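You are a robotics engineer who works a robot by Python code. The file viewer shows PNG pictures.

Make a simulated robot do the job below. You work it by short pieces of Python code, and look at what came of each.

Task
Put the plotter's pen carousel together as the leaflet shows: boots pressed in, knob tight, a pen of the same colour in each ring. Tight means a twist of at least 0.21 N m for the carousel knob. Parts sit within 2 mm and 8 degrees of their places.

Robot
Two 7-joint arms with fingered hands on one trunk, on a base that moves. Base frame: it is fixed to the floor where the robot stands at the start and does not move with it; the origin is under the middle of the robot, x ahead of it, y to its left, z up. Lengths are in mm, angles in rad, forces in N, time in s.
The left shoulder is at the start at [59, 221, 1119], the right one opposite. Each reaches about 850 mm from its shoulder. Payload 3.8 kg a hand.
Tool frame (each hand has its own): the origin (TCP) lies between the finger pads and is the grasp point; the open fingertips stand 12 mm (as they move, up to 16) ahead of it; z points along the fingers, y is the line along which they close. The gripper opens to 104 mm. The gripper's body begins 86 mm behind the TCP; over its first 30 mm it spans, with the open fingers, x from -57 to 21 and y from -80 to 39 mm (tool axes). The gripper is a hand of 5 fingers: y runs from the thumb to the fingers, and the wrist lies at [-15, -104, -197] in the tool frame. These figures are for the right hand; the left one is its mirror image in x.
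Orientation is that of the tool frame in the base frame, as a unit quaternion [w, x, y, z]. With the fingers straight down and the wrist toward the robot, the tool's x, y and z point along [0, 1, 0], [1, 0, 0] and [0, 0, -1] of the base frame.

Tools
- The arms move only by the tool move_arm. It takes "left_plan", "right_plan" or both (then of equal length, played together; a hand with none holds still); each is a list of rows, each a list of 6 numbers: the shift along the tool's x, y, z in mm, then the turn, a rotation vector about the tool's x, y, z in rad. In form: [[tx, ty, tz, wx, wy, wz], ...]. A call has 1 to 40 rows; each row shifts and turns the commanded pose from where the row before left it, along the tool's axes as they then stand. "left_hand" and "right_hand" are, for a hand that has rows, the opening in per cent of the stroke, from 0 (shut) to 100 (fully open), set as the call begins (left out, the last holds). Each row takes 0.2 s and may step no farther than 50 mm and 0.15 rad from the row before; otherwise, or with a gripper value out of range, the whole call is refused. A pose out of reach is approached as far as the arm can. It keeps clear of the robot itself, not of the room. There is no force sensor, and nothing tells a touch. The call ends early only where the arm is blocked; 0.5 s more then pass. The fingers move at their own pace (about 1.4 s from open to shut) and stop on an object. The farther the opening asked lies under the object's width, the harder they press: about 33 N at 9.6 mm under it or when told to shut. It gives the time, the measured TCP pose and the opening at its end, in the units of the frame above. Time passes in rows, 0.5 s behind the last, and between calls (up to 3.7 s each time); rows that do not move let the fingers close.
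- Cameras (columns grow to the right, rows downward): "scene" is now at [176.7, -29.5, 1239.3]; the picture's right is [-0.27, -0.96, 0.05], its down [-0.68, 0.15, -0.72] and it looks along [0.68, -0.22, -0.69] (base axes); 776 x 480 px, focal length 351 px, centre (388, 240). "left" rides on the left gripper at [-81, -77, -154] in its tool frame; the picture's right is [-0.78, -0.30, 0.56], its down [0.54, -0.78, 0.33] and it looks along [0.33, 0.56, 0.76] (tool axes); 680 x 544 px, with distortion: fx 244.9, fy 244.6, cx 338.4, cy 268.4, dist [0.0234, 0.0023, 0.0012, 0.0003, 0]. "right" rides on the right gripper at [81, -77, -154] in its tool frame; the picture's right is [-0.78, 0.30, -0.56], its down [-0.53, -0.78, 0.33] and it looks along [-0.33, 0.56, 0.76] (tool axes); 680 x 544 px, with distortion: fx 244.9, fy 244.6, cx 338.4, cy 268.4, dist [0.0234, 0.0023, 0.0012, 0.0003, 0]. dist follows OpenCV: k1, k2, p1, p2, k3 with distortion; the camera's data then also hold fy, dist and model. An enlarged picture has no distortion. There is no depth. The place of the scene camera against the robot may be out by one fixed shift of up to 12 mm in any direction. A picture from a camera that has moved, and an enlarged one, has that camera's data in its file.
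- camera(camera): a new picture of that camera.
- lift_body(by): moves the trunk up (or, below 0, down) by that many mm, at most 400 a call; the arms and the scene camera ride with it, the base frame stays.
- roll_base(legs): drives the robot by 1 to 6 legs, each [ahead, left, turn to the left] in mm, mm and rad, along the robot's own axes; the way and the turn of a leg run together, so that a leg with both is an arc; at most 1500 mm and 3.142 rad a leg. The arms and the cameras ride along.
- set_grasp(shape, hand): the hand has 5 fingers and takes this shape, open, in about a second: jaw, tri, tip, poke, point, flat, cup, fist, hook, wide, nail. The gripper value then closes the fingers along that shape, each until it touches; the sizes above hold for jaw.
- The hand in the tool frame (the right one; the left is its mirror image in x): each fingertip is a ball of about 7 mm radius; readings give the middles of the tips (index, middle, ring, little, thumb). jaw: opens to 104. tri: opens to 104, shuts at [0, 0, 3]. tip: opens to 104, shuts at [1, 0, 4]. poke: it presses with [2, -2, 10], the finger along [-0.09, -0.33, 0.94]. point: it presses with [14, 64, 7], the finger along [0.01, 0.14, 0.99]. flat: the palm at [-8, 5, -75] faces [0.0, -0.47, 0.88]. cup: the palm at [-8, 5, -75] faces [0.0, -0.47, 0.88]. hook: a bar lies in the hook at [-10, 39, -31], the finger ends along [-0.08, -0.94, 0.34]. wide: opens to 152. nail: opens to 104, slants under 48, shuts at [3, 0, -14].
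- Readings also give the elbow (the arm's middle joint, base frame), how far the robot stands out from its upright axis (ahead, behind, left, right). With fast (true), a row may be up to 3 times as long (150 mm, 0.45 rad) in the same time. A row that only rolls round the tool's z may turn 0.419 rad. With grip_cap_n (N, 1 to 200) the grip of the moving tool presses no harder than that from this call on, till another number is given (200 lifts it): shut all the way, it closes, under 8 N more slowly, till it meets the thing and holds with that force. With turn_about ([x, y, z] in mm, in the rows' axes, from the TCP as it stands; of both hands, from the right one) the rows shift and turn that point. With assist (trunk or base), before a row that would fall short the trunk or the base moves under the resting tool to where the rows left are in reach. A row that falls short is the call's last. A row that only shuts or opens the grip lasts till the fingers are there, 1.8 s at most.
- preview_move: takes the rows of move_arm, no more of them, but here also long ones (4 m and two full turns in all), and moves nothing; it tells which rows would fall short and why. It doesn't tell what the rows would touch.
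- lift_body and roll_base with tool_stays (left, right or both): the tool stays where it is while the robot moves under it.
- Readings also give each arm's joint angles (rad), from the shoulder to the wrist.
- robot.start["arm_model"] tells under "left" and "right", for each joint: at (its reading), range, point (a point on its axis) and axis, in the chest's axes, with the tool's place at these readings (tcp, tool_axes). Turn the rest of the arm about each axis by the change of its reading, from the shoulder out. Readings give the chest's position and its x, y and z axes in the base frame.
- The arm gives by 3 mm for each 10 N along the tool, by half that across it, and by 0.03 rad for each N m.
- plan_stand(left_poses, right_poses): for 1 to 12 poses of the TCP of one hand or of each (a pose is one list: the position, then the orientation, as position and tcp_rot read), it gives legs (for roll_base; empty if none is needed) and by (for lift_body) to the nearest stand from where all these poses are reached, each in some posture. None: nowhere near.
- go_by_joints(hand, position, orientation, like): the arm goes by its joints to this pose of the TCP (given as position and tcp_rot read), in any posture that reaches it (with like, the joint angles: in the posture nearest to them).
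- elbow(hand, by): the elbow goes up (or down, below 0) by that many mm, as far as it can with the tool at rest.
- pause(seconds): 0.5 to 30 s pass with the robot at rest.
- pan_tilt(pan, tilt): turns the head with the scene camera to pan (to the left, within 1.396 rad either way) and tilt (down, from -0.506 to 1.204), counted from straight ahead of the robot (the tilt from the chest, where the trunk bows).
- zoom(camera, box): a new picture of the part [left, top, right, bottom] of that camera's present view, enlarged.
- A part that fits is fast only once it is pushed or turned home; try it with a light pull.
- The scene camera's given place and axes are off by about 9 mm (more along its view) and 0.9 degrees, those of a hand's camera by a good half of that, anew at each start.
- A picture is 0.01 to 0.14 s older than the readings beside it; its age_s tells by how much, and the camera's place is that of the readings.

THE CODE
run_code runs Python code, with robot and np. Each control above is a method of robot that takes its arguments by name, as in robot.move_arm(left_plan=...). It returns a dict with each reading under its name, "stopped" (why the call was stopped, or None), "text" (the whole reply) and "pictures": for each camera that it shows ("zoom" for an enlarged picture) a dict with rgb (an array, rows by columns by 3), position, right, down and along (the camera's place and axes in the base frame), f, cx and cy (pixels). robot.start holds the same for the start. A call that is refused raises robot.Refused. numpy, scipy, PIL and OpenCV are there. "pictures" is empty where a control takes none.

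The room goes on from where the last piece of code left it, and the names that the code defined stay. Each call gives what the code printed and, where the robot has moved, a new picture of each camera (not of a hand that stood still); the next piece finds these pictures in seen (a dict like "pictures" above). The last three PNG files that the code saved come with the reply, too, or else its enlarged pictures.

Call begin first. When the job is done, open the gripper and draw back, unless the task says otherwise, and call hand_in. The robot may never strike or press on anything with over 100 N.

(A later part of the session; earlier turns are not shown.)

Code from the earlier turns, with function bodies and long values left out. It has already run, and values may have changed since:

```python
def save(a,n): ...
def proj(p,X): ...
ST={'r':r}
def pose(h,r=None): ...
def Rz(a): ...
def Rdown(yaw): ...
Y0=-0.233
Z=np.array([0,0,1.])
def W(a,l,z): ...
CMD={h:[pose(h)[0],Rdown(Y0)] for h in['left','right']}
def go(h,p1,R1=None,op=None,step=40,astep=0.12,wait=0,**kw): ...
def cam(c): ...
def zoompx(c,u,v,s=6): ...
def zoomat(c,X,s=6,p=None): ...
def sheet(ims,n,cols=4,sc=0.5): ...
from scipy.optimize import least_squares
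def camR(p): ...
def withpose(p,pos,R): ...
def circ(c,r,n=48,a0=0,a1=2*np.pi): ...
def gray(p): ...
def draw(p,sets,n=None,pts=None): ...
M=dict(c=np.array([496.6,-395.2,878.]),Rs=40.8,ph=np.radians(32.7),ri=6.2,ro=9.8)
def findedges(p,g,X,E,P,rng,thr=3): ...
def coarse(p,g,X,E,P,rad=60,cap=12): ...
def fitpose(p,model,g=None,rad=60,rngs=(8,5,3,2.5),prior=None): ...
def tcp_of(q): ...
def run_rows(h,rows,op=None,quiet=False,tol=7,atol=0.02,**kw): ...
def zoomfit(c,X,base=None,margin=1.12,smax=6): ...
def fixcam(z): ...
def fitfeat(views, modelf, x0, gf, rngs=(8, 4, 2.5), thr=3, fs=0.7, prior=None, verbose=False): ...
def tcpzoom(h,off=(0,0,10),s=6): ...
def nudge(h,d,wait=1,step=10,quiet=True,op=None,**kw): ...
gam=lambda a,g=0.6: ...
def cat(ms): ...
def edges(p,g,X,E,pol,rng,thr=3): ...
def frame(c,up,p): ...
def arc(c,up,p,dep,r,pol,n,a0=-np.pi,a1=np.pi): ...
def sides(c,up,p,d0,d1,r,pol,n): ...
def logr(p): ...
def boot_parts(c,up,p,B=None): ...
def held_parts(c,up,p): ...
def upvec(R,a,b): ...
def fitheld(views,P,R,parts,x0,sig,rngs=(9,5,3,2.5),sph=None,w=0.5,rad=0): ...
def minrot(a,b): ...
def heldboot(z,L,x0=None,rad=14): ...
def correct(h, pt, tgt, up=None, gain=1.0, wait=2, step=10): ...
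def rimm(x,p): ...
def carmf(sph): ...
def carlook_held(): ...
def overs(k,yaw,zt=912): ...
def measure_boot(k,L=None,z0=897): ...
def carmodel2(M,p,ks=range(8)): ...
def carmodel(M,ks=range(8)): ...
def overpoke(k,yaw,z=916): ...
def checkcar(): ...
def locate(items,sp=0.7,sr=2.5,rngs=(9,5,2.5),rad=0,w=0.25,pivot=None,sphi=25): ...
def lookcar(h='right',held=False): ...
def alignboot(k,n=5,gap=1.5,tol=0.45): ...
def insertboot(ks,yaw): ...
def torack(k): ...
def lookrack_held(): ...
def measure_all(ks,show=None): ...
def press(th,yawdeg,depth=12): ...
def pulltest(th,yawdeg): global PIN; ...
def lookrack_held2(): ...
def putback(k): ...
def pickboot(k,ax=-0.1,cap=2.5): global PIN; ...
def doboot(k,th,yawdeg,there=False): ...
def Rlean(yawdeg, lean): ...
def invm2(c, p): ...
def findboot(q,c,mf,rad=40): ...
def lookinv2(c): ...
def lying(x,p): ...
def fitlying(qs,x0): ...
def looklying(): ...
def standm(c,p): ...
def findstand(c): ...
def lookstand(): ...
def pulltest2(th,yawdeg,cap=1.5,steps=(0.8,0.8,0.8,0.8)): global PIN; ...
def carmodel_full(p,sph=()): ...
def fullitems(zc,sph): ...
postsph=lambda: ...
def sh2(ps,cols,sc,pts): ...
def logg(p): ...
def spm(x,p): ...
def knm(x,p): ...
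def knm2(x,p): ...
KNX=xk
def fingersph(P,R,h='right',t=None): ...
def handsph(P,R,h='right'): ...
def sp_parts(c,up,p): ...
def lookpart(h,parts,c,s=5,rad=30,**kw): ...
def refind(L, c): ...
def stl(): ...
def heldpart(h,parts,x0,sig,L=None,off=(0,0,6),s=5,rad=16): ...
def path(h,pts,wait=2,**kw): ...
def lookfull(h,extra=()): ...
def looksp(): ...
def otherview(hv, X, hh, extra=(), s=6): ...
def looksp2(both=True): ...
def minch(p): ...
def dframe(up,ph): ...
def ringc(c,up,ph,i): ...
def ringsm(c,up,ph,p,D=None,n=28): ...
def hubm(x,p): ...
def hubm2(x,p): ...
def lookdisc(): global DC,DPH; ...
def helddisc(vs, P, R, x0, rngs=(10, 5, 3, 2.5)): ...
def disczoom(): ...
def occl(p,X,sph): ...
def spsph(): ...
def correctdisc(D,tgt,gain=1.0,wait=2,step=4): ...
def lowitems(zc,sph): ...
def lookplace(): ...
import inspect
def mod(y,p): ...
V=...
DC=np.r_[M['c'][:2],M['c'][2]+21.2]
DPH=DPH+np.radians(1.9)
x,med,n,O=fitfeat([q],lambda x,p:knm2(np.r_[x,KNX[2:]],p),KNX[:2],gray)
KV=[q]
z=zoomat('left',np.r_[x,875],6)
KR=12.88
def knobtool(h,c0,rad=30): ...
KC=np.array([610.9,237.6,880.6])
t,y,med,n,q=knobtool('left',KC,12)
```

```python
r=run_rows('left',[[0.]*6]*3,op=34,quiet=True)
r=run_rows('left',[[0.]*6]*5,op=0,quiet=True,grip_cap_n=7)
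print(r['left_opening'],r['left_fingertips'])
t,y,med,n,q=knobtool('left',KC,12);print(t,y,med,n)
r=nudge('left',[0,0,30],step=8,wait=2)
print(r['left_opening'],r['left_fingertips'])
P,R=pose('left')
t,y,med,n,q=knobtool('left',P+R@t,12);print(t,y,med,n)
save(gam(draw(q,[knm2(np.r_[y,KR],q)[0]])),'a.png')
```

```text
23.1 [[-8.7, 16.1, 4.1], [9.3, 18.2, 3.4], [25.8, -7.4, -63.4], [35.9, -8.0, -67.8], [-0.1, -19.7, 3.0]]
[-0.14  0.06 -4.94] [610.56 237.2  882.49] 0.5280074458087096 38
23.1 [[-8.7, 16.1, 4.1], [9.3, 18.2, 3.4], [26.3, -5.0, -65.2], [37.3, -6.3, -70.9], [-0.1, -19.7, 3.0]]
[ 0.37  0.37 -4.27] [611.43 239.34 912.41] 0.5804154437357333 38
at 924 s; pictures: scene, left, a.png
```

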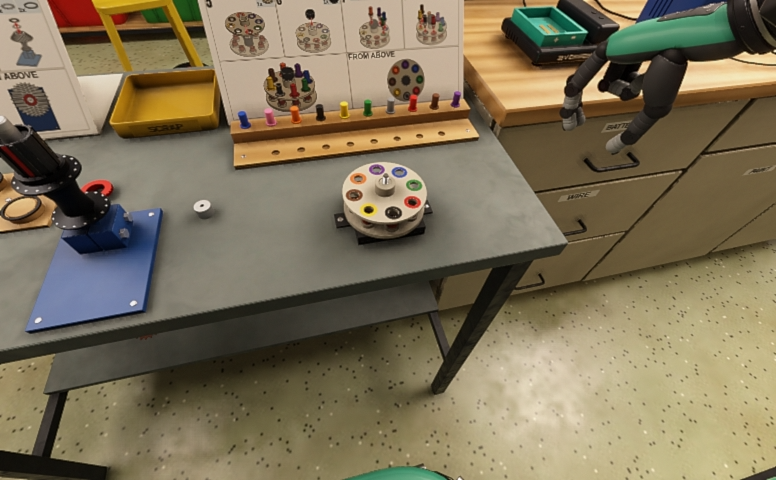

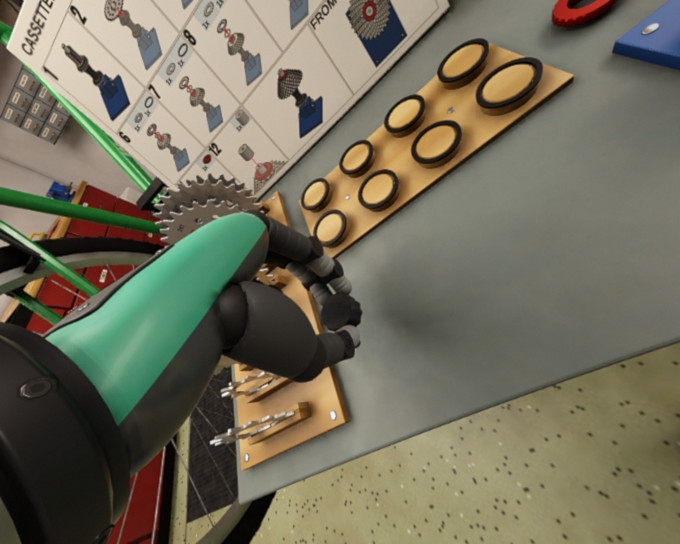

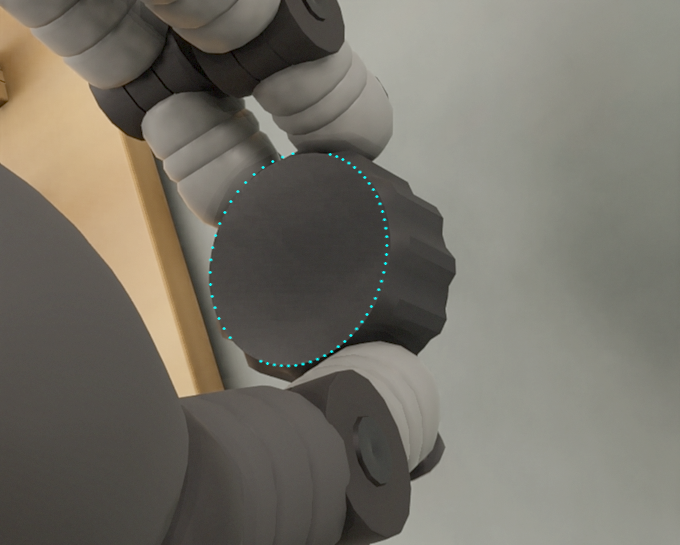

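```python
r=path('left',[(W(440,500,990),Rdown(Y0-0.15),30),(W(425,380,1000),Rdown(Y0-0.3),35),(W(425,100,1000),Rdown(Y0-0.3),35),(np.r_[M['c'][:2],975],Rdown(Y0),30)],wait=2)
print(r['left_opening'],r['left_fingertips'])
P,R=pose('left')
zr=zoomat('right',P-12*Z,6);zl=tcpzoom('left',(0,0,12),5);zs=zoomat('scene',P-12*Z,6)
sheet([gam(zr['rgb']),gam(zl['rgb']),gam(zs['rgb'])],'a.png',2,1.0)
```

```text
left cmd [ 481.54 -116.99  975.  ] err [ 1.11 -2.6   1.1 ] mrad [-0. -3.  5.] open 22.8 q [ 1.74  0.1  -1.4   1.68  0.92 -1.71  1.48]
22.8 [[-8.7, 16.1, 4.1], [8.8, 18.0, 3.9], [25.3, -4.1, -65.9], [37.3, -6.3, -70.9], [-0.1, -19.7, 3.0]]
at 930 s; pictures: scene, left, a.png
```

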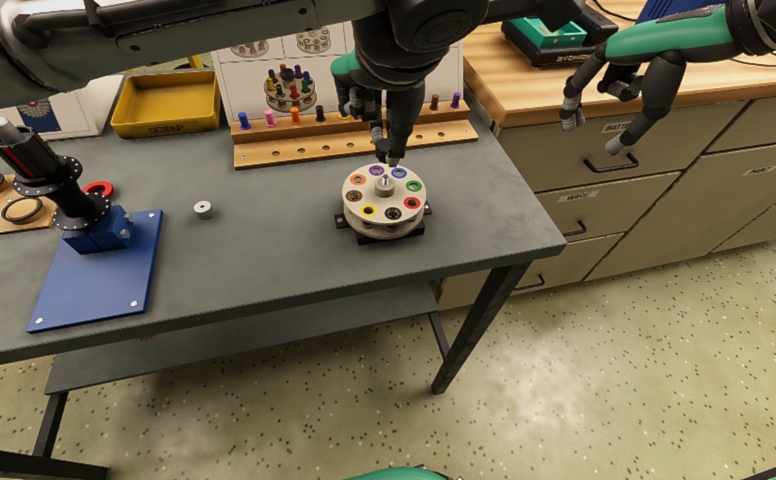

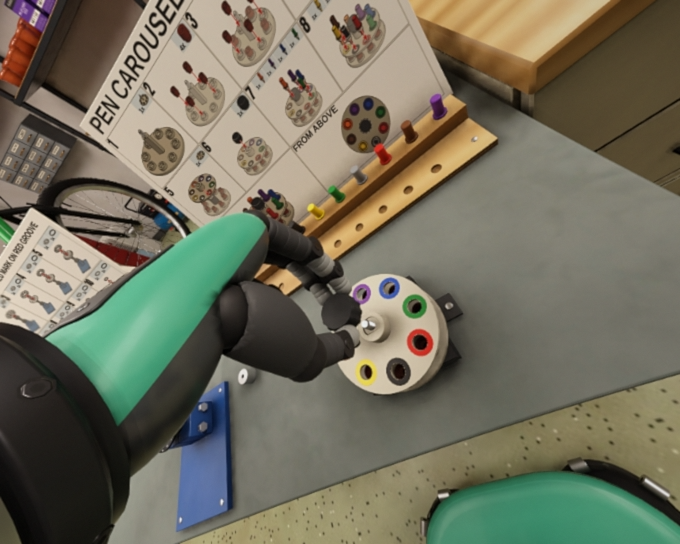

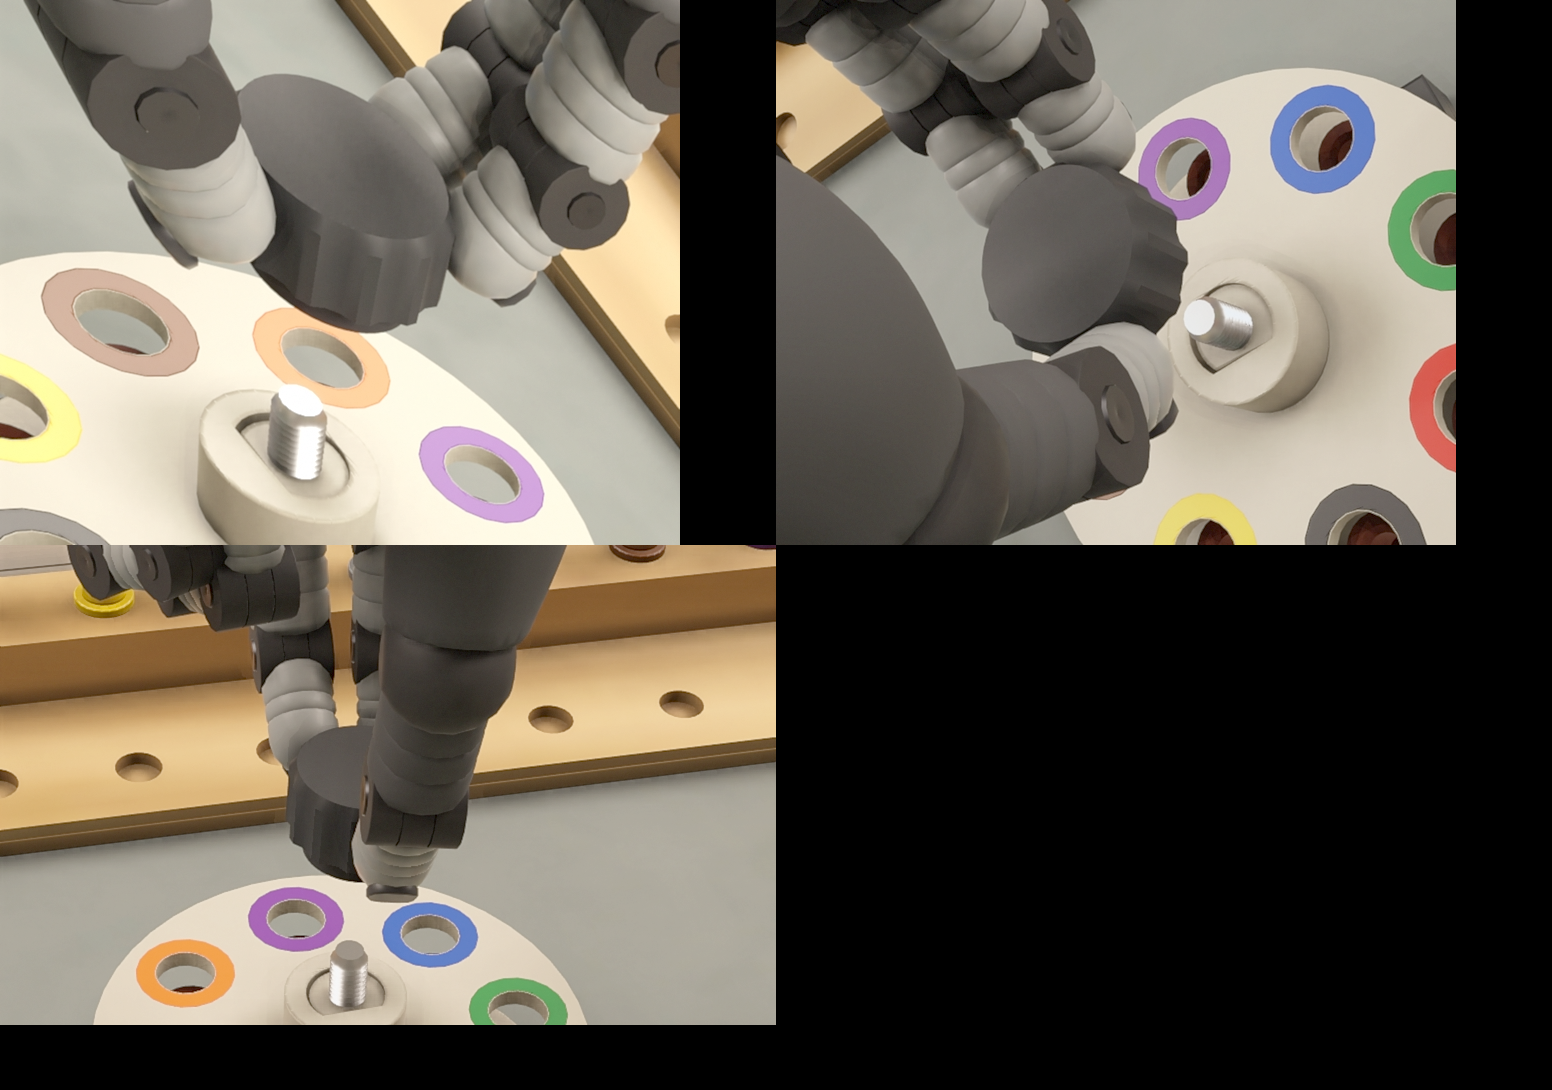

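```python
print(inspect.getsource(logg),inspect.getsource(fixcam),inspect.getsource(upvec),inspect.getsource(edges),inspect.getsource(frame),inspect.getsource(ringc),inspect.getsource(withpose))
HUBS=[(DC+d*Z,13) for d in(3,8)]
def occs(extra=()):
    o=list(HUBS)+list(extra)
    for h in('left','right'): o+=handsph(*pose(h),h)
    return o
def locdisc(h,sph,pivot=False,rad=25):
    global DPH
    z=zoomfit(h,circ(DC,53,16)[0],None,1.03)
    def mf(p):
        X,E,Pp=ringsm(DC,Z,DPH,p);ok=occl(p,X,sph);return X[ok],E[ok],Pp[ok]
    if h=='scene':
        q=fitpose(z,mf(z),minch(z),rad=70,prior=30);return dict(qs=[q],med=q['med'],inl=q['nok'],n=q['nok'],dx=q['position']-z['position'])
    L=locate([(z,mf,minch)],rad=rad,rngs=(9,5,3,2.5),pivot=DC.copy() if pivot else None,sp=1.0,sr=3)
    if pivot and L['inl']>0.7*L['n']: DPH+=L['dx'][6]/1000
    return L
def viewat(h,X,L,s=6):
    q=L['qs'][0];u,v=proj(withpose(cam(h),q['position'],camR(q)),X) if h=='scene' else proj(fixcam(dict(cam(h),cam=h)),X)
    return withpose(zoompx(h,u,v,s),q['position'],camR(q))
P,R=pose('left');sph=occs([(P+R@np.array([0,0,3.]),16)])
Ls={h:locdisc(h,sph,pivot=h=='right') for h in('right','left','scene')}
for h,L in Ls.items(): print(h,L['med'],L['inl'],L['n'],L['dx'])
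print(np.degrees(DPH-3*np.pi/4))
V={h:viewat(h,P-5*Z,Ls[h]) for h in Ls}
kc=Ls['left']['P']+Ls['left']['R']@np.array([0.3,0.3,-4.3])
sheet([gam(draw(p,[circ(kc,KR,40)[0],circ(kc-19*Z,11.5,40)[0],circ(M['c']+46.5*Z,2.3,12)[0]]),0.45) for p in V.values()],'a.png',2,1.0)
```

```text
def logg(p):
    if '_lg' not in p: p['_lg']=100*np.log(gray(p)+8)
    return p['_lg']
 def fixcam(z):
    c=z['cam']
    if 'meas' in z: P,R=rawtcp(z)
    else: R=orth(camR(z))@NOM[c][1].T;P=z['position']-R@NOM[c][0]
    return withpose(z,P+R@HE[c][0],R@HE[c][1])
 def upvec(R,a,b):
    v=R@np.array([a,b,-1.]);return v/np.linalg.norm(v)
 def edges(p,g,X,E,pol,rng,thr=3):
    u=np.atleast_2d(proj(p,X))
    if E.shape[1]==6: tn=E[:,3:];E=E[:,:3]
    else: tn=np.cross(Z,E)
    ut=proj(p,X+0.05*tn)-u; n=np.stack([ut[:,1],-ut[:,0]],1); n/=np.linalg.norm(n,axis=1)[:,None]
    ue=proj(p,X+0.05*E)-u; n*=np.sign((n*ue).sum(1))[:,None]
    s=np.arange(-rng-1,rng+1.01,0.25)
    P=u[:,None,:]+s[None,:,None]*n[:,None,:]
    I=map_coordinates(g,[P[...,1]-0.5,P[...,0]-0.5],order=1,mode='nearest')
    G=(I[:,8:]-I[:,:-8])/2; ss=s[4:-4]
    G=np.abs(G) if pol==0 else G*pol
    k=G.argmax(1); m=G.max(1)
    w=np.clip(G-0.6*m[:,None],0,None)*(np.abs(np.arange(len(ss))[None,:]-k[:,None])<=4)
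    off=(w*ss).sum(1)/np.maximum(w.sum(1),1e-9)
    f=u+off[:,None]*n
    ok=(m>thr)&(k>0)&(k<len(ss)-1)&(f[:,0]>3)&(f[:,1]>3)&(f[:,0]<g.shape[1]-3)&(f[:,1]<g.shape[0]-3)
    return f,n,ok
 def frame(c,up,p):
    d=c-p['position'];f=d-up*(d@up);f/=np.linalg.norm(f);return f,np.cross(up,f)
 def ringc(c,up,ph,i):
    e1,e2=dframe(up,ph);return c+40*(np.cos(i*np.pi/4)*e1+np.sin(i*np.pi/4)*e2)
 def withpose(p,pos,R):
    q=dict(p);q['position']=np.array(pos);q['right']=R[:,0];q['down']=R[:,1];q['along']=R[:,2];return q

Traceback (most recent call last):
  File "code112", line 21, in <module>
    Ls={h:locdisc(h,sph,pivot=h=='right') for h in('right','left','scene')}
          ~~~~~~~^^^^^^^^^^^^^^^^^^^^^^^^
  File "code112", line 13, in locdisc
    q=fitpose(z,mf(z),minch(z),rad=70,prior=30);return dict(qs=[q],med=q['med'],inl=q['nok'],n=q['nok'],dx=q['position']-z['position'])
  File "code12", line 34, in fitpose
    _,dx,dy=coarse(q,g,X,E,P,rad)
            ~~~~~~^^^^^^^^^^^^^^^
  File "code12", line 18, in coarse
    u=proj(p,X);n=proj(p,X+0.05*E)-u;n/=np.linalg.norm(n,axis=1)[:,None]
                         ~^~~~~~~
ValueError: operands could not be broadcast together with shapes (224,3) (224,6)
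at 930 s; pictures: 1850_zoom.png, 1852_zoom.png, 1854_zoom.png
```

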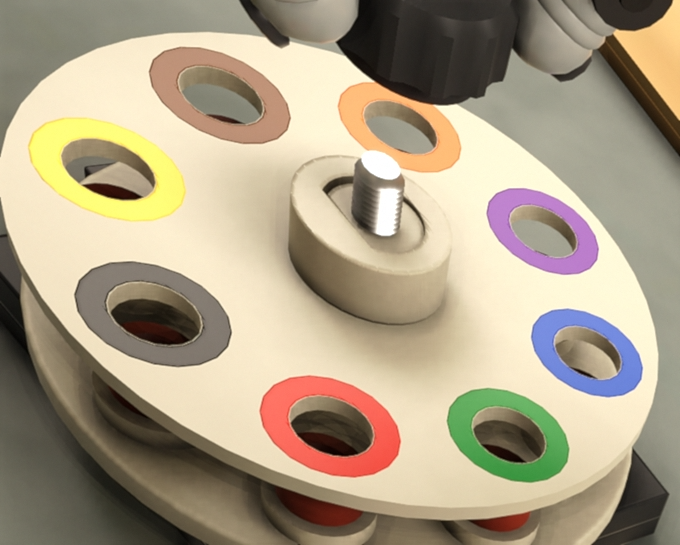

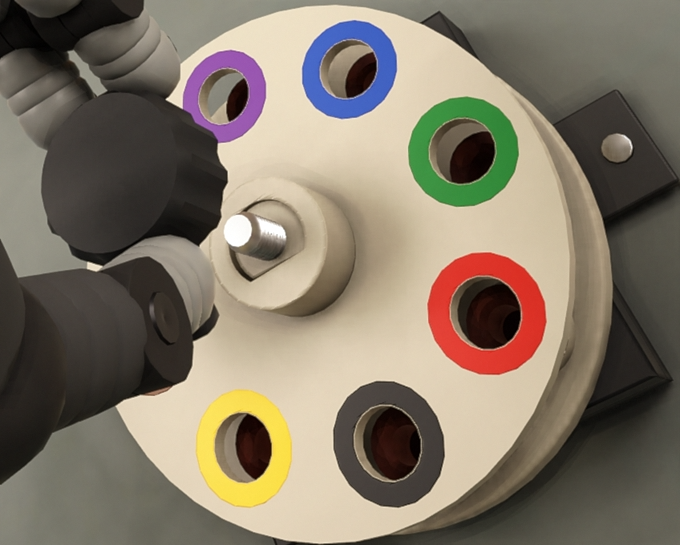

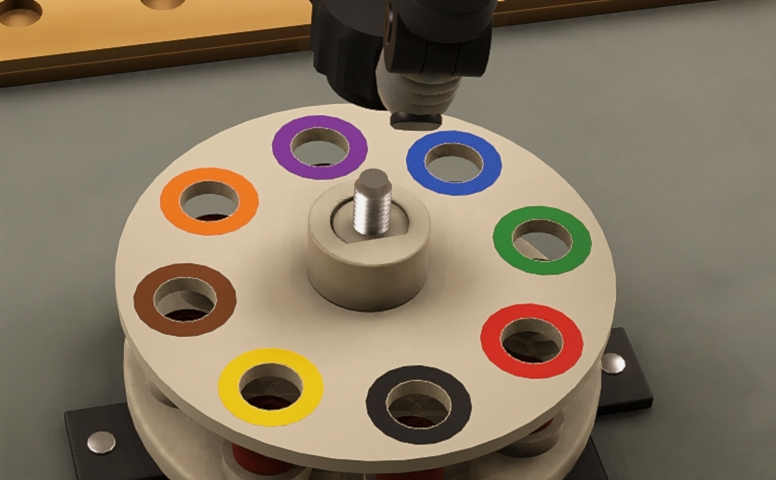

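```python
def locdisc(h,sph,pivot=False,rad=25):
    global DPH
    z=zoomfit(h,circ(DC,53,16)[0],None,1.03 if h!='scene' else 1.2)
    def mf(p):
        X,E,Pp=ringsm(DC,Z,DPH,p);ok=occl(p,X,sph);return X[ok],E[ok],Pp[ok]
    if h=='scene':
        X,E,Pp=mf(z);q=fitpose(z,(X,E[:,:3],Pp),minch(z),rad=70,prior=30);return dict(qs=[q],med=q['med'],inl=q['nok'],n=q['nok'],dx=q['position']-z['position'])
    L=locate([(z,mf,minch)],rad=rad,rngs=(9,5,3,2.5),pivot=DC.copy() if pivot else None,sp=1.0,sr=3)
    if pivot and L['inl']>0.7*L['n']: DPH+=L['dx'][6]/1000
    return L
Ls={h:locdisc(h,sph,pivot=h=='right') for h in('right','left','scene')}
for h,L in Ls.items(): print(h,L['med'],L['inl'],L['n'],L['dx'])
print(np.degrees(DPH-3*np.pi/4))
V={h:viewat(h,P-5*Z,Ls[h]) for h in Ls}
kc=Ls['left']['P']+Ls['left']['R']@np.array([0.3,0.3,-4.3])
sheet([gam(draw(p,[circ(kc,KR,40)[0],circ(kc-19*Z,11.5,40)[0],circ(M['c']+46.5*Z,2.3,12)[0]]),0.45) for p in V.values()],'a.png',2,1.0)
```

```text
right 0.30448495711654033 214 218 [ 0.47 -0.   -0.66 -0.81  1.19 -0.64  0.02]
left 0.2348279862541053 156 157 [-0.79 -1.23  0.3  -2.94  0.07  3.46  0.  ]
scene 0.12974941569437384 224 224 [-1.13 -7.23  8.47]
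34.3859237673934
at 930 s; pictures: a.png
```

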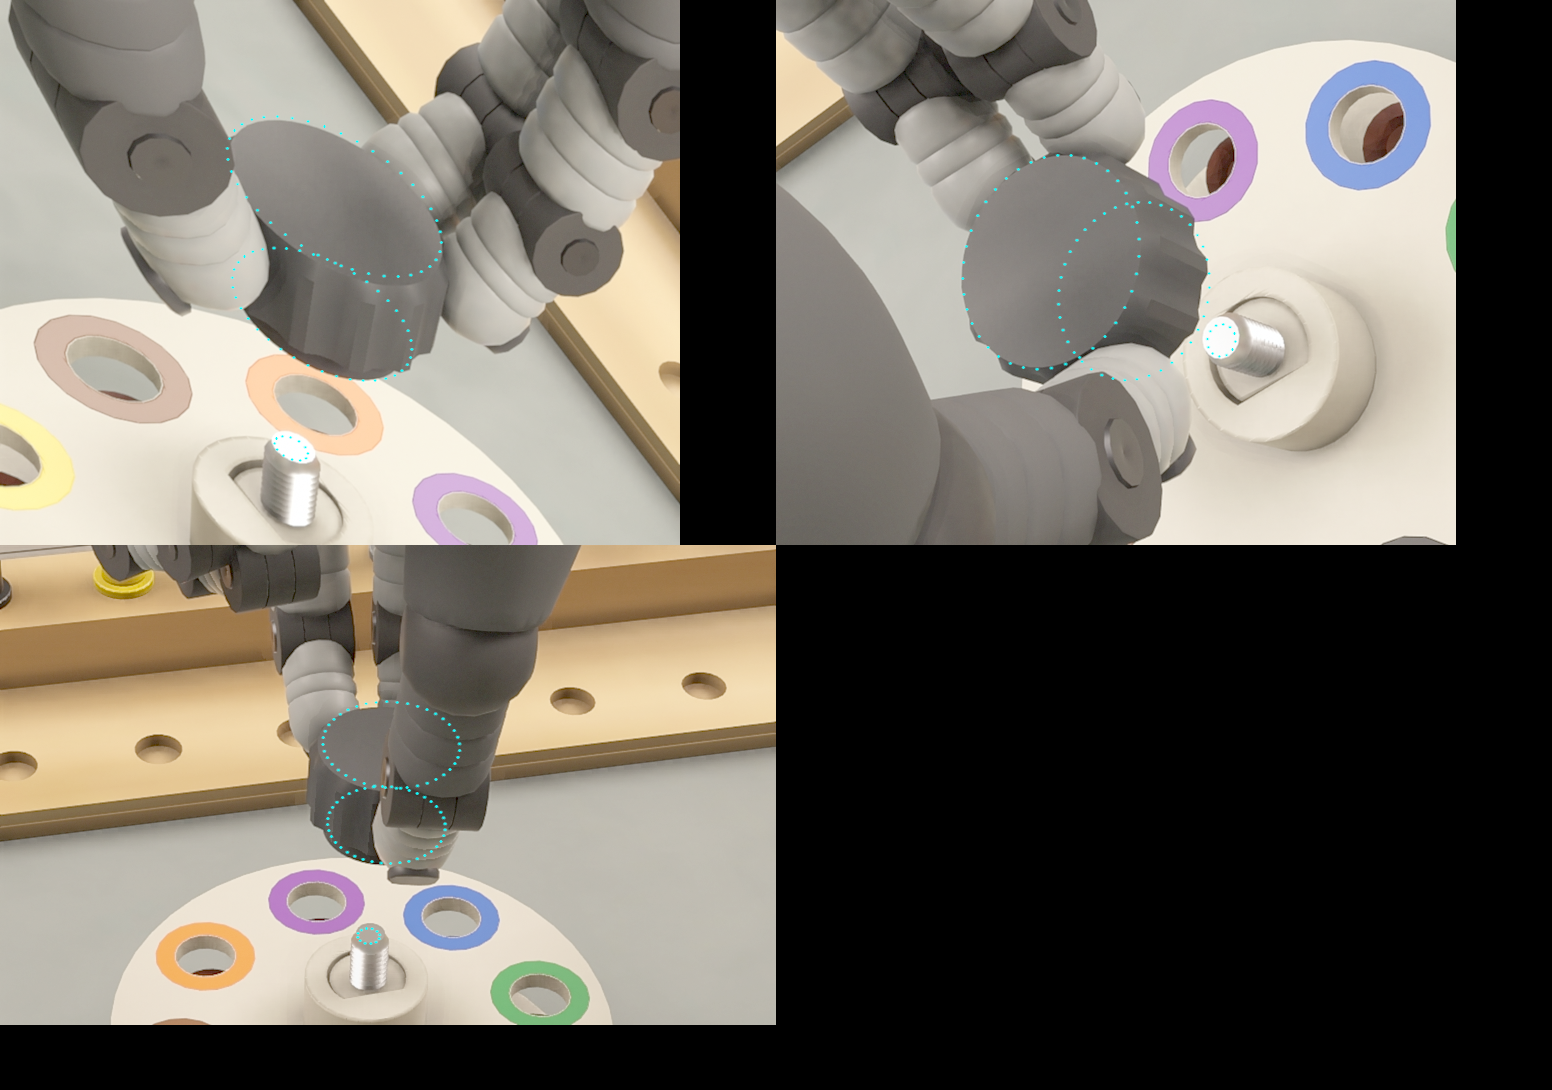

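```python
def upv(a,b):
    v=np.array([a,b,1.]);return v/np.linalg.norm(v)
KH,KB=19.0,11.5
def kmod(y,p,H=None,B=None):
    up=upv(y[3]/100,y[4]/100);c=y[:3];H=H or KH;B=B or KB
    return cat([arc(c,up,p,0,KR,0,50,-1.2,1.2),arc(c,up,p,0,KR,-1,40,np.pi-1.4,np.pi+1.4),arc(c,up,p,H,B,1,40,np.pi-1.3,np.pi+1.3)])
def fitknob(V,y0,sph,free=False,rngs=(10,6,3,2.5),sig=(5,5,5,10,10)):
    y=np.array(y0,float);y00=y.copy()
    md=(lambda y,p:kmod(y,p,y[5],y[6])) if free else kmod
    sg=np.r_[sig,3,3] if free else np.array(sig,float)
    for rng in rngs:
        O=[]
        for p in V:
            m=md(y,p);f,n,ok=findedges(p,logg(p),*m,rng,2.0);ok&=occl(p,m[0],sph)
            if p['cam']=='left': ok[90:]=False
            O.append((f,n,ok))
        raw=lambda y:np.concatenate([((proj(p,md(y,p)[0])-f)*n).sum(1)[ok] for p,(f,n,ok) in zip(V,O)])
        def res(u):
            e=raw(u);k=0.7 if rng<4 else 2.0;e=np.sign(e)*k*np.sqrt(np.log1p((e/k)**2));return np.r_[e,(u-y00)/sg]
        s=least_squares(res,y);y=s.x
    e=raw(y)
    return dict(y=y,c=y[:3],up=upv(y[3]/100,y[4]/100),med=np.median(abs(e)),inl=int((abs(e)<1).sum()),n=len(e),pts=[md(y,p)[0][ok] for p,(f,n,ok) in zip(V,O)],sd=np.sqrt(np.diag(np.linalg.inv(s.jac.T@s.jac))),O=O)
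Pv,Rv=Ls['left']['P'],Ls['left']['R']
fs=handsph(Pv,Rv,'left')
print(V['scene'].get('cam'))
K=fitknob(list(V.values()),np.r_[kc,0,0,19,11.5],fs,free=True)
print(K['y'],K['sd'],K['med'],K['inl'],K['n'],Rv.T@(K['c']-Pv),Rv.T@K['up'])
sheet([gam(draw(p,[X],pts=o[0][o[2]]),0.45) for p,X,o in zip(V.values(),K['pts'],K['O'])],'a.png',2,1.0)
```

```text
scene
[ 490.18 -397.7   979.54   -0.76   -3.45   18.97   10.86] [0.04 0.03 0.05 0.23 0.26 0.14 0.12] 0.3470904287425017 206 234 [ 1.03  1.2  -2.66] [-0.04  0.   -1.  ]
at 930 s; pictures: a.png
```

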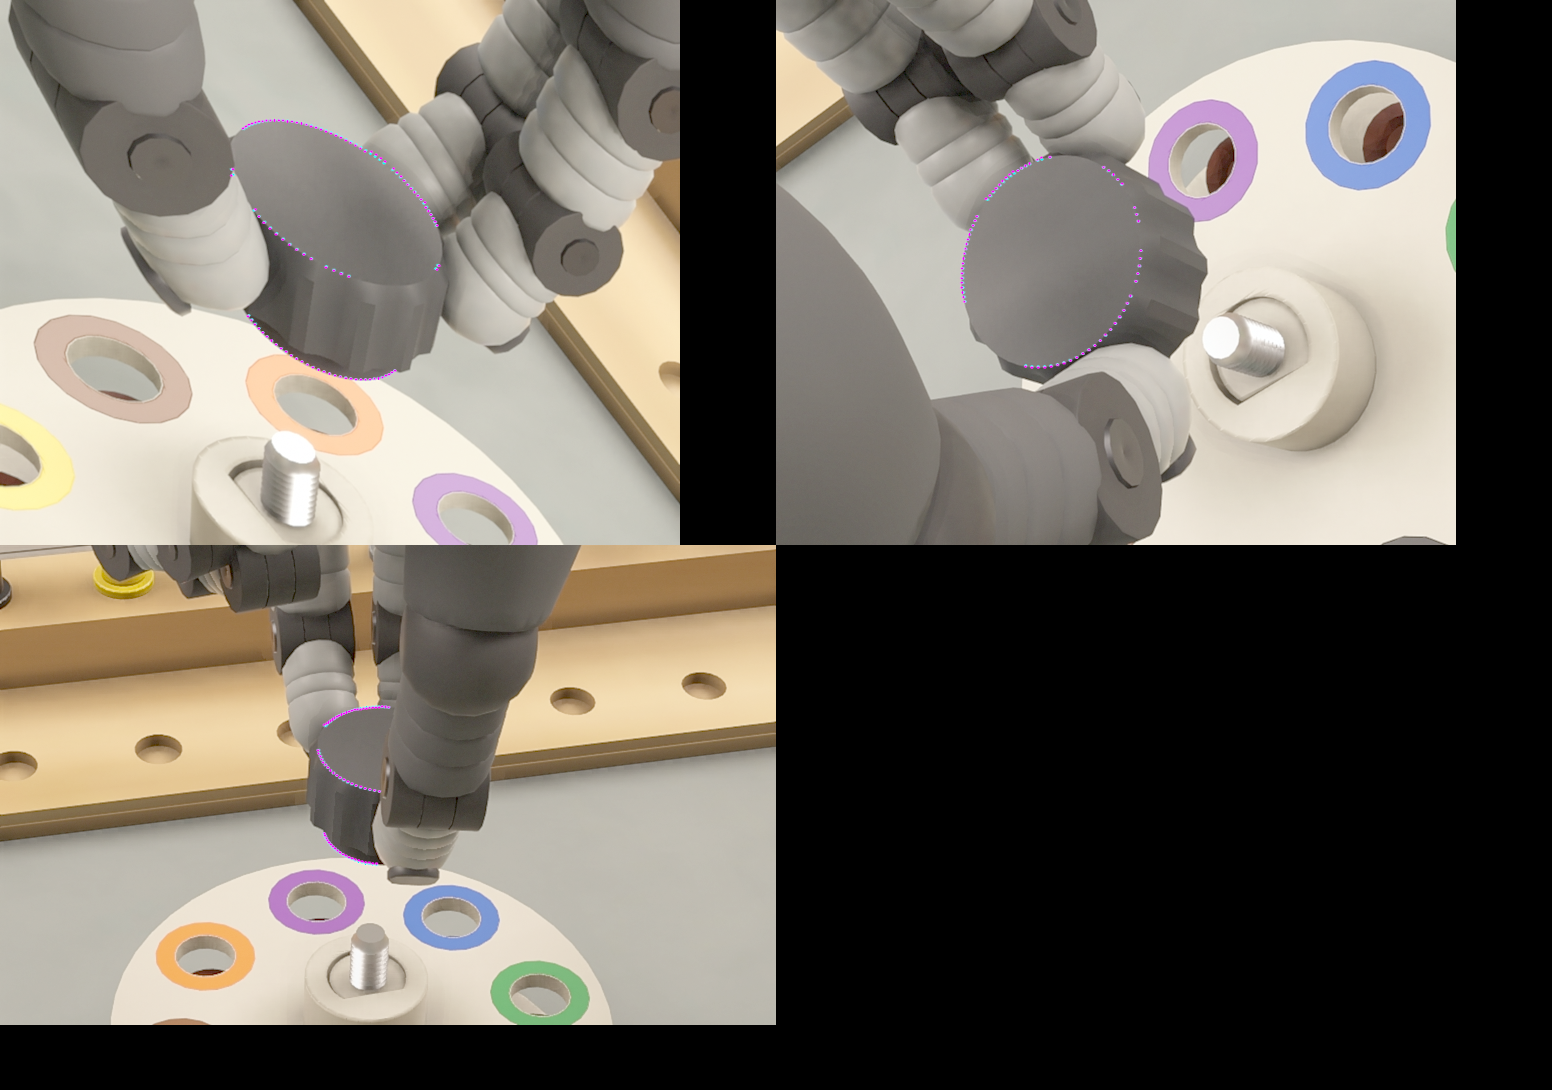

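```python
KH,KB=18.97,10.86
ST_=M['c']+46.5*Z
y,med,n,O=fitfeat([V['right'],V['left']],lambda y,p:arc(y[:3],Z,p,0,y[3],-1,30),np.r_[ST_,2.5],gray,rngs=(6,4,2.5))
print('screw tip',y[:3]-M['c'],y[3],med,n);SCR=y[:3].copy()
KT=dict(t=Rv.T@(K['c']-Pv),u=Rv.T@K['up'])
def lookknob(cams=('right','left','scene'),guess=None,show=None,sig=(4,4,4,5,5),pivot=True):
    P,R=pose('left');c=P+R@KT['t'] if guess is None else guess
    sph=occs([(c-7*Z,16)])
    Ls={h:locdisc(h,sph,pivot=(h=='right' and pivot)) for h in cams}
    Pv,Rv=Ls['left']['P'],Ls['left']['R'];ST['Pv']=Pv
    V=[viewat(h,c-10*Z,Ls[h]) for h in cams]
    if guess is None: c=Pv+Rv@KT['t'];u=Rv@KT['u']
    else: u=Z
    K=fitknob(V,np.r_[c,100*u[:2]],handsph(Pv,Rv,'left'),sig=sig)
    K['t']=Rv.T@(K['c']-Pv);K['u']=Rv.T@K['up'];K['bot']=K['c']-KH*K['up'];K['Pv']=Pv;K['Rv']=Rv;K['V']=V
    if guess is None: KT.update(t=K['t'],u=K['u'])
    print(' t',ST['r']['time_s'],'bot-tip',K['bot']-SCR,'tilt%',K['y'][3:5].round(1),'intool',K['t'],K['med'].round(2),K['inl'],K['n'],'| disc',[(L['inl'],L['n']) for L in Ls.values()],'ph',np.degrees(DPH-3*np.pi/4).round(1),'hand-cmd',Pv-CMD['left'][0])
    if show: sheet([gam(draw(p,[X]),0.5) for p,X in zip(V,K['pts'])],show,2,1.0)
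    return K
p,R=CMD['left'];R1=minrot(K['up'],Z)@R;R1=Rz(np.radians(12))@R1
bt=KT['t']-KH*KT['u']
r=go('left',SCR+6*Z-R1@bt,R1,step=8,wait=2)
K=lookknob()
correct('left',K['bot'],SCR+3*Z,K['up'],gain=0.8)
K=lookknob(show='a.png')
```

```text
screw tip [ 0.11 -0.32 47.03] 3.0042140412412657 0.16050206794773014 60
left cmd [ 480.85 -118.66  957.36] err [ 1.35 -0.31  1.24] mrad [0. 2. 7.] open 22.7 q [ 1.74  0.05 -1.44  1.64  0.92 -1.78  1.7 ]
 t 930.7 bot-tip [ 0.89 -2.42  7.57] tilt% [0.7 0. ] intool [ 1.03  1.23 -2.58] 0.33 200 216 | disc [(176, 180), (141, 141), (np.int64(188), np.int64(188))] ph 34.4 hand-cmd [ 0.93 -2.39  1.66]
 t 931.4 bot-tip [-0.84 -0.49  2.16] tilt% [0.9 0.4] intool [ 0.97  1.23 -2.6 ] 0.34 181 208 | disc [(162, 168), (131, 131), (np.int64(180), np.int64(180))] ph 34.4 hand-cmd [ 0.22 -2.76  0.79]
at 931 s; pictures: scene, left, a.png
```

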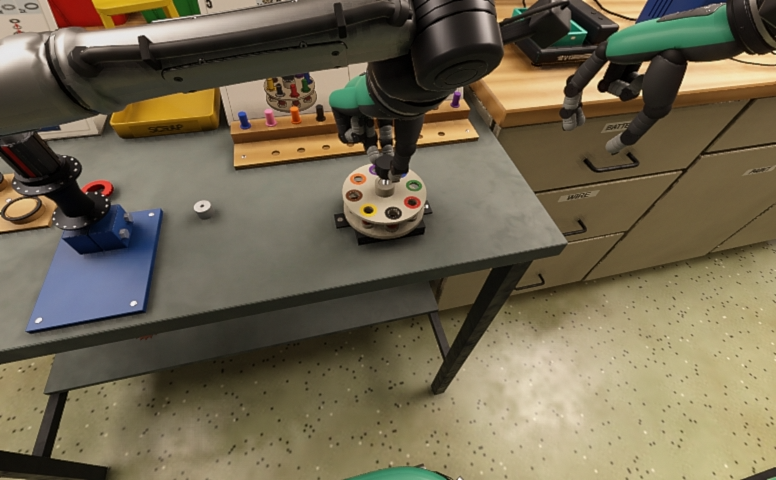

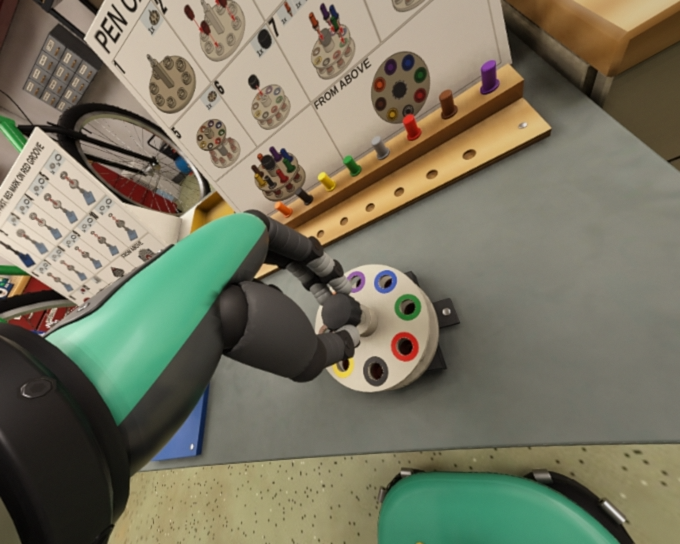

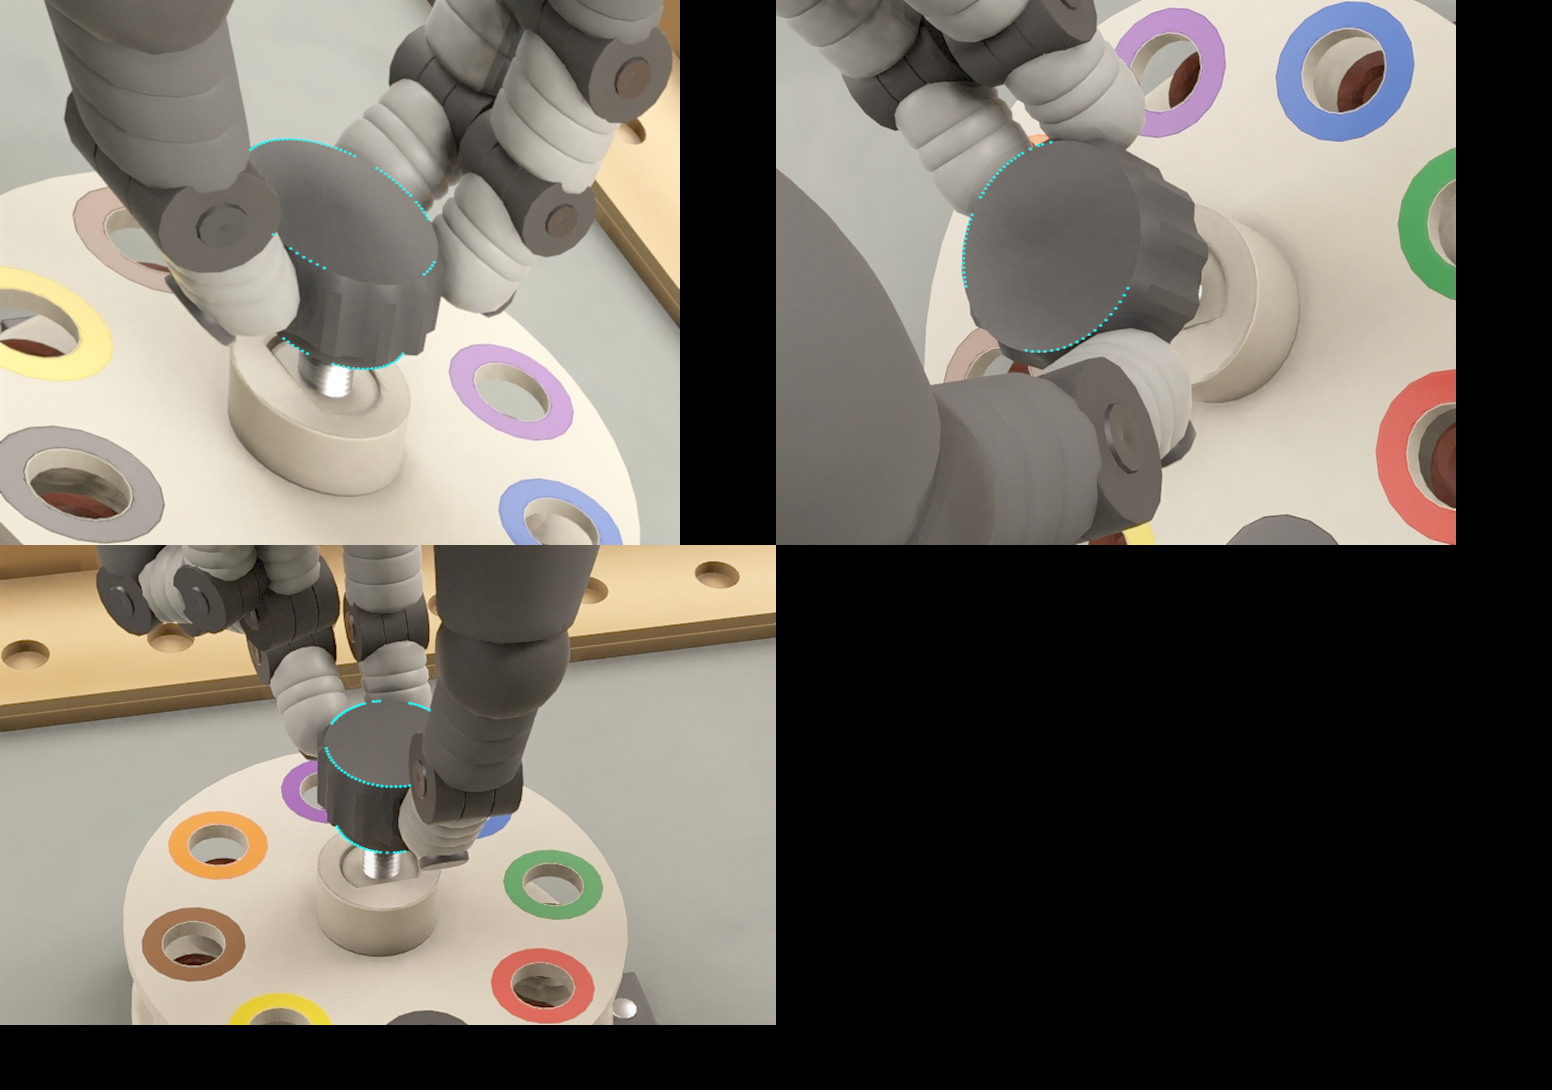

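```python
SCR=np.r_[M['c'][:2]+[0.05,-0.2],SCR[2]]
correct('left',K['bot'],np.r_[K['bot'][:2]+0.7*(SCR[:2]-K['bot'][:2]),SCR[2]+1.2],K['up'],gain=0.6)
K=lookknob()
for i in range(3):
    e=SCR-K['bot']
    if np.linalg.norm(e[:2])<0.5: break
    nudge('left',np.r_[0.7*e[:2],0.5*(e[2]+1.2)],wait=2);K=lookknob()
for i in range(3):
    e=SCR-K['bot'];nudge('left',np.r_[0.5*e[:2],-1.7],wait=2);K=lookknob(show='a.png')
    if K['Pv'][2]-CMD['left'][0][2]>2.5 or KT['t'][2]<-3.2: break
```

```text
t 932.1 bot-tip [0.24 0.09 1.6 ] tilt% [-0.3 -0.1] intool [ 1.03  1.2  -2.62] 0.37 185 221 | disc [(165, 170), (140, 140), (np.int64(179), np.int64(179))] ph 34.4 hand-cmd [ 0.61 -2.58  1.17]
 t 932.8 bot-tip [1.05 0.94 0.09] tilt% [-0.4 -0.6] intool [ 1.09  1.22 -2.55] 0.3 216 237 | disc [(162, 168), (137, 137), (np.int64(178), np.int64(178))] ph 34.4 hand-cmd [ 1.5  -1.82  1.43]
 t 933.5 bot-tip [-0.04  0.08 -1.87] tilt% [-0.5 -0.3] intool [ 1.04  1.22 -2.59] 0.29 195 221 | disc [(163, 168), (135, 135), (np.int64(177), np.int64(177))] ph 34.4 hand-cmd [ 0.92 -2.12  1.13]
 t 934.2 bot-tip [ 0.17 -0.21 -3.5 ] tilt% [-0.4 -0.3] intool [ 1.05  1.22 -2.55] 0.33 196 219 | disc [(161, 168), (137, 137), (np.int64(176), np.int64(176))] ph 34.4 hand-cmd [ 1.13 -2.38  1.24]
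at 934 s; pictures: scene, left, a.png
```

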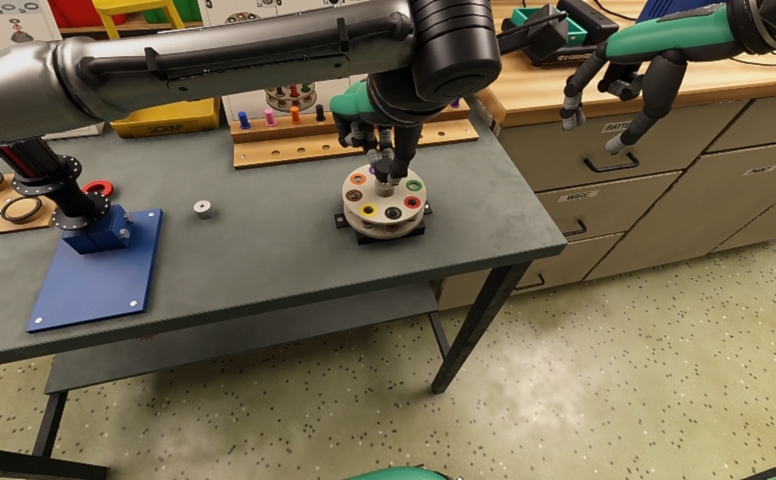

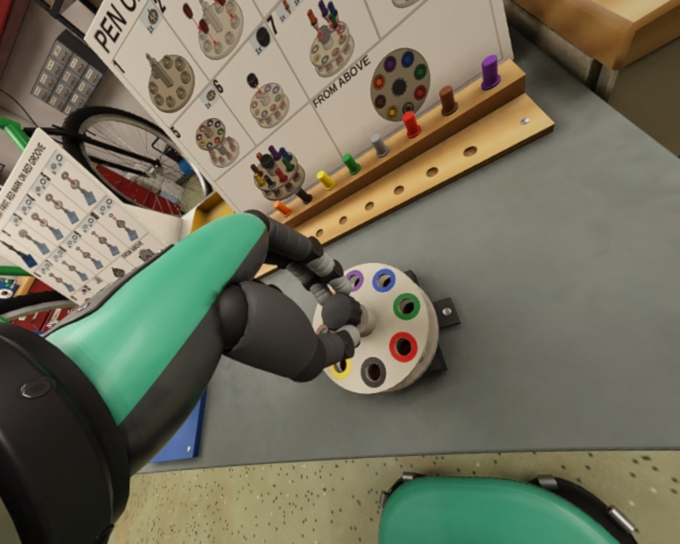

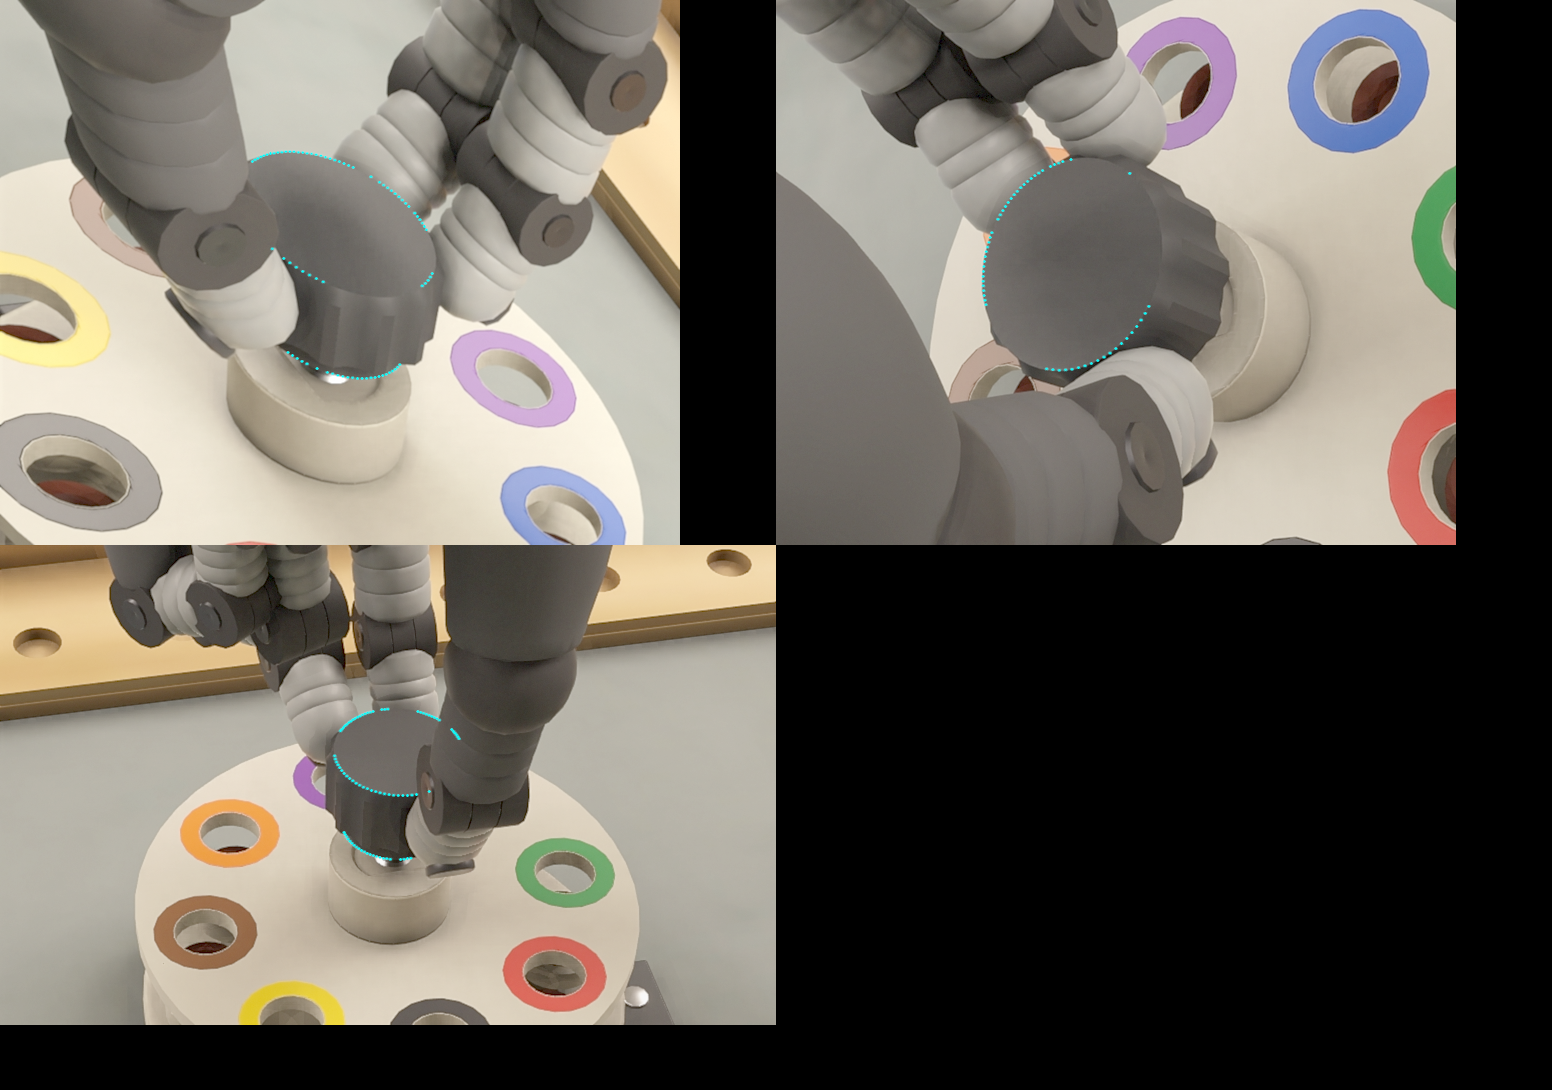

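```python
for i in range(5):
    e=SCR-K['bot'];z0=K['bot'][2];nudge('left',np.r_[0.4*e[:2],-1.5],wait=2);K=lookknob(show='a.png')
    if K['Pv'][2]-CMD['left'][0][2]>2.2 or KT['t'][2]<-3.1: break
```

```text
t 934.9 bot-tip [-0.2   0.15 -4.67] tilt% [-1.4  4.6] intool [ 1.1   0.82 -2.89] 0.25 193 211 | disc [(160, 165), (134, 134), (np.int64(172), np.int64(172))] ph 34.4 hand-cmd [ 1.03 -1.26  1.22]
 t 935.6 bot-tip [ 0.11 -0.25 -7.21] tilt% [-1.4  0.4] intool [ 0.9   0.99 -2.74] 0.35 184 208 | disc [(153, 164), (128, 129), (np.int64(172), np.int64(172))] ph 34.3 hand-cmd [ 1.1  -2.16  0.33]
 t 936.3 bot-tip [ 0.17 -0.22 -7.26] tilt% [-1.2  0.3] intool [ 0.72  1.24 -3.26] 0.27 186 208 | disc [(156, 162), (130, 130), (np.int64(168), np.int64(168))] ph 34.3 hand-cmd [ 1.   -2.09  1.25]
at 936 s; pictures: scene, left, a.png
```

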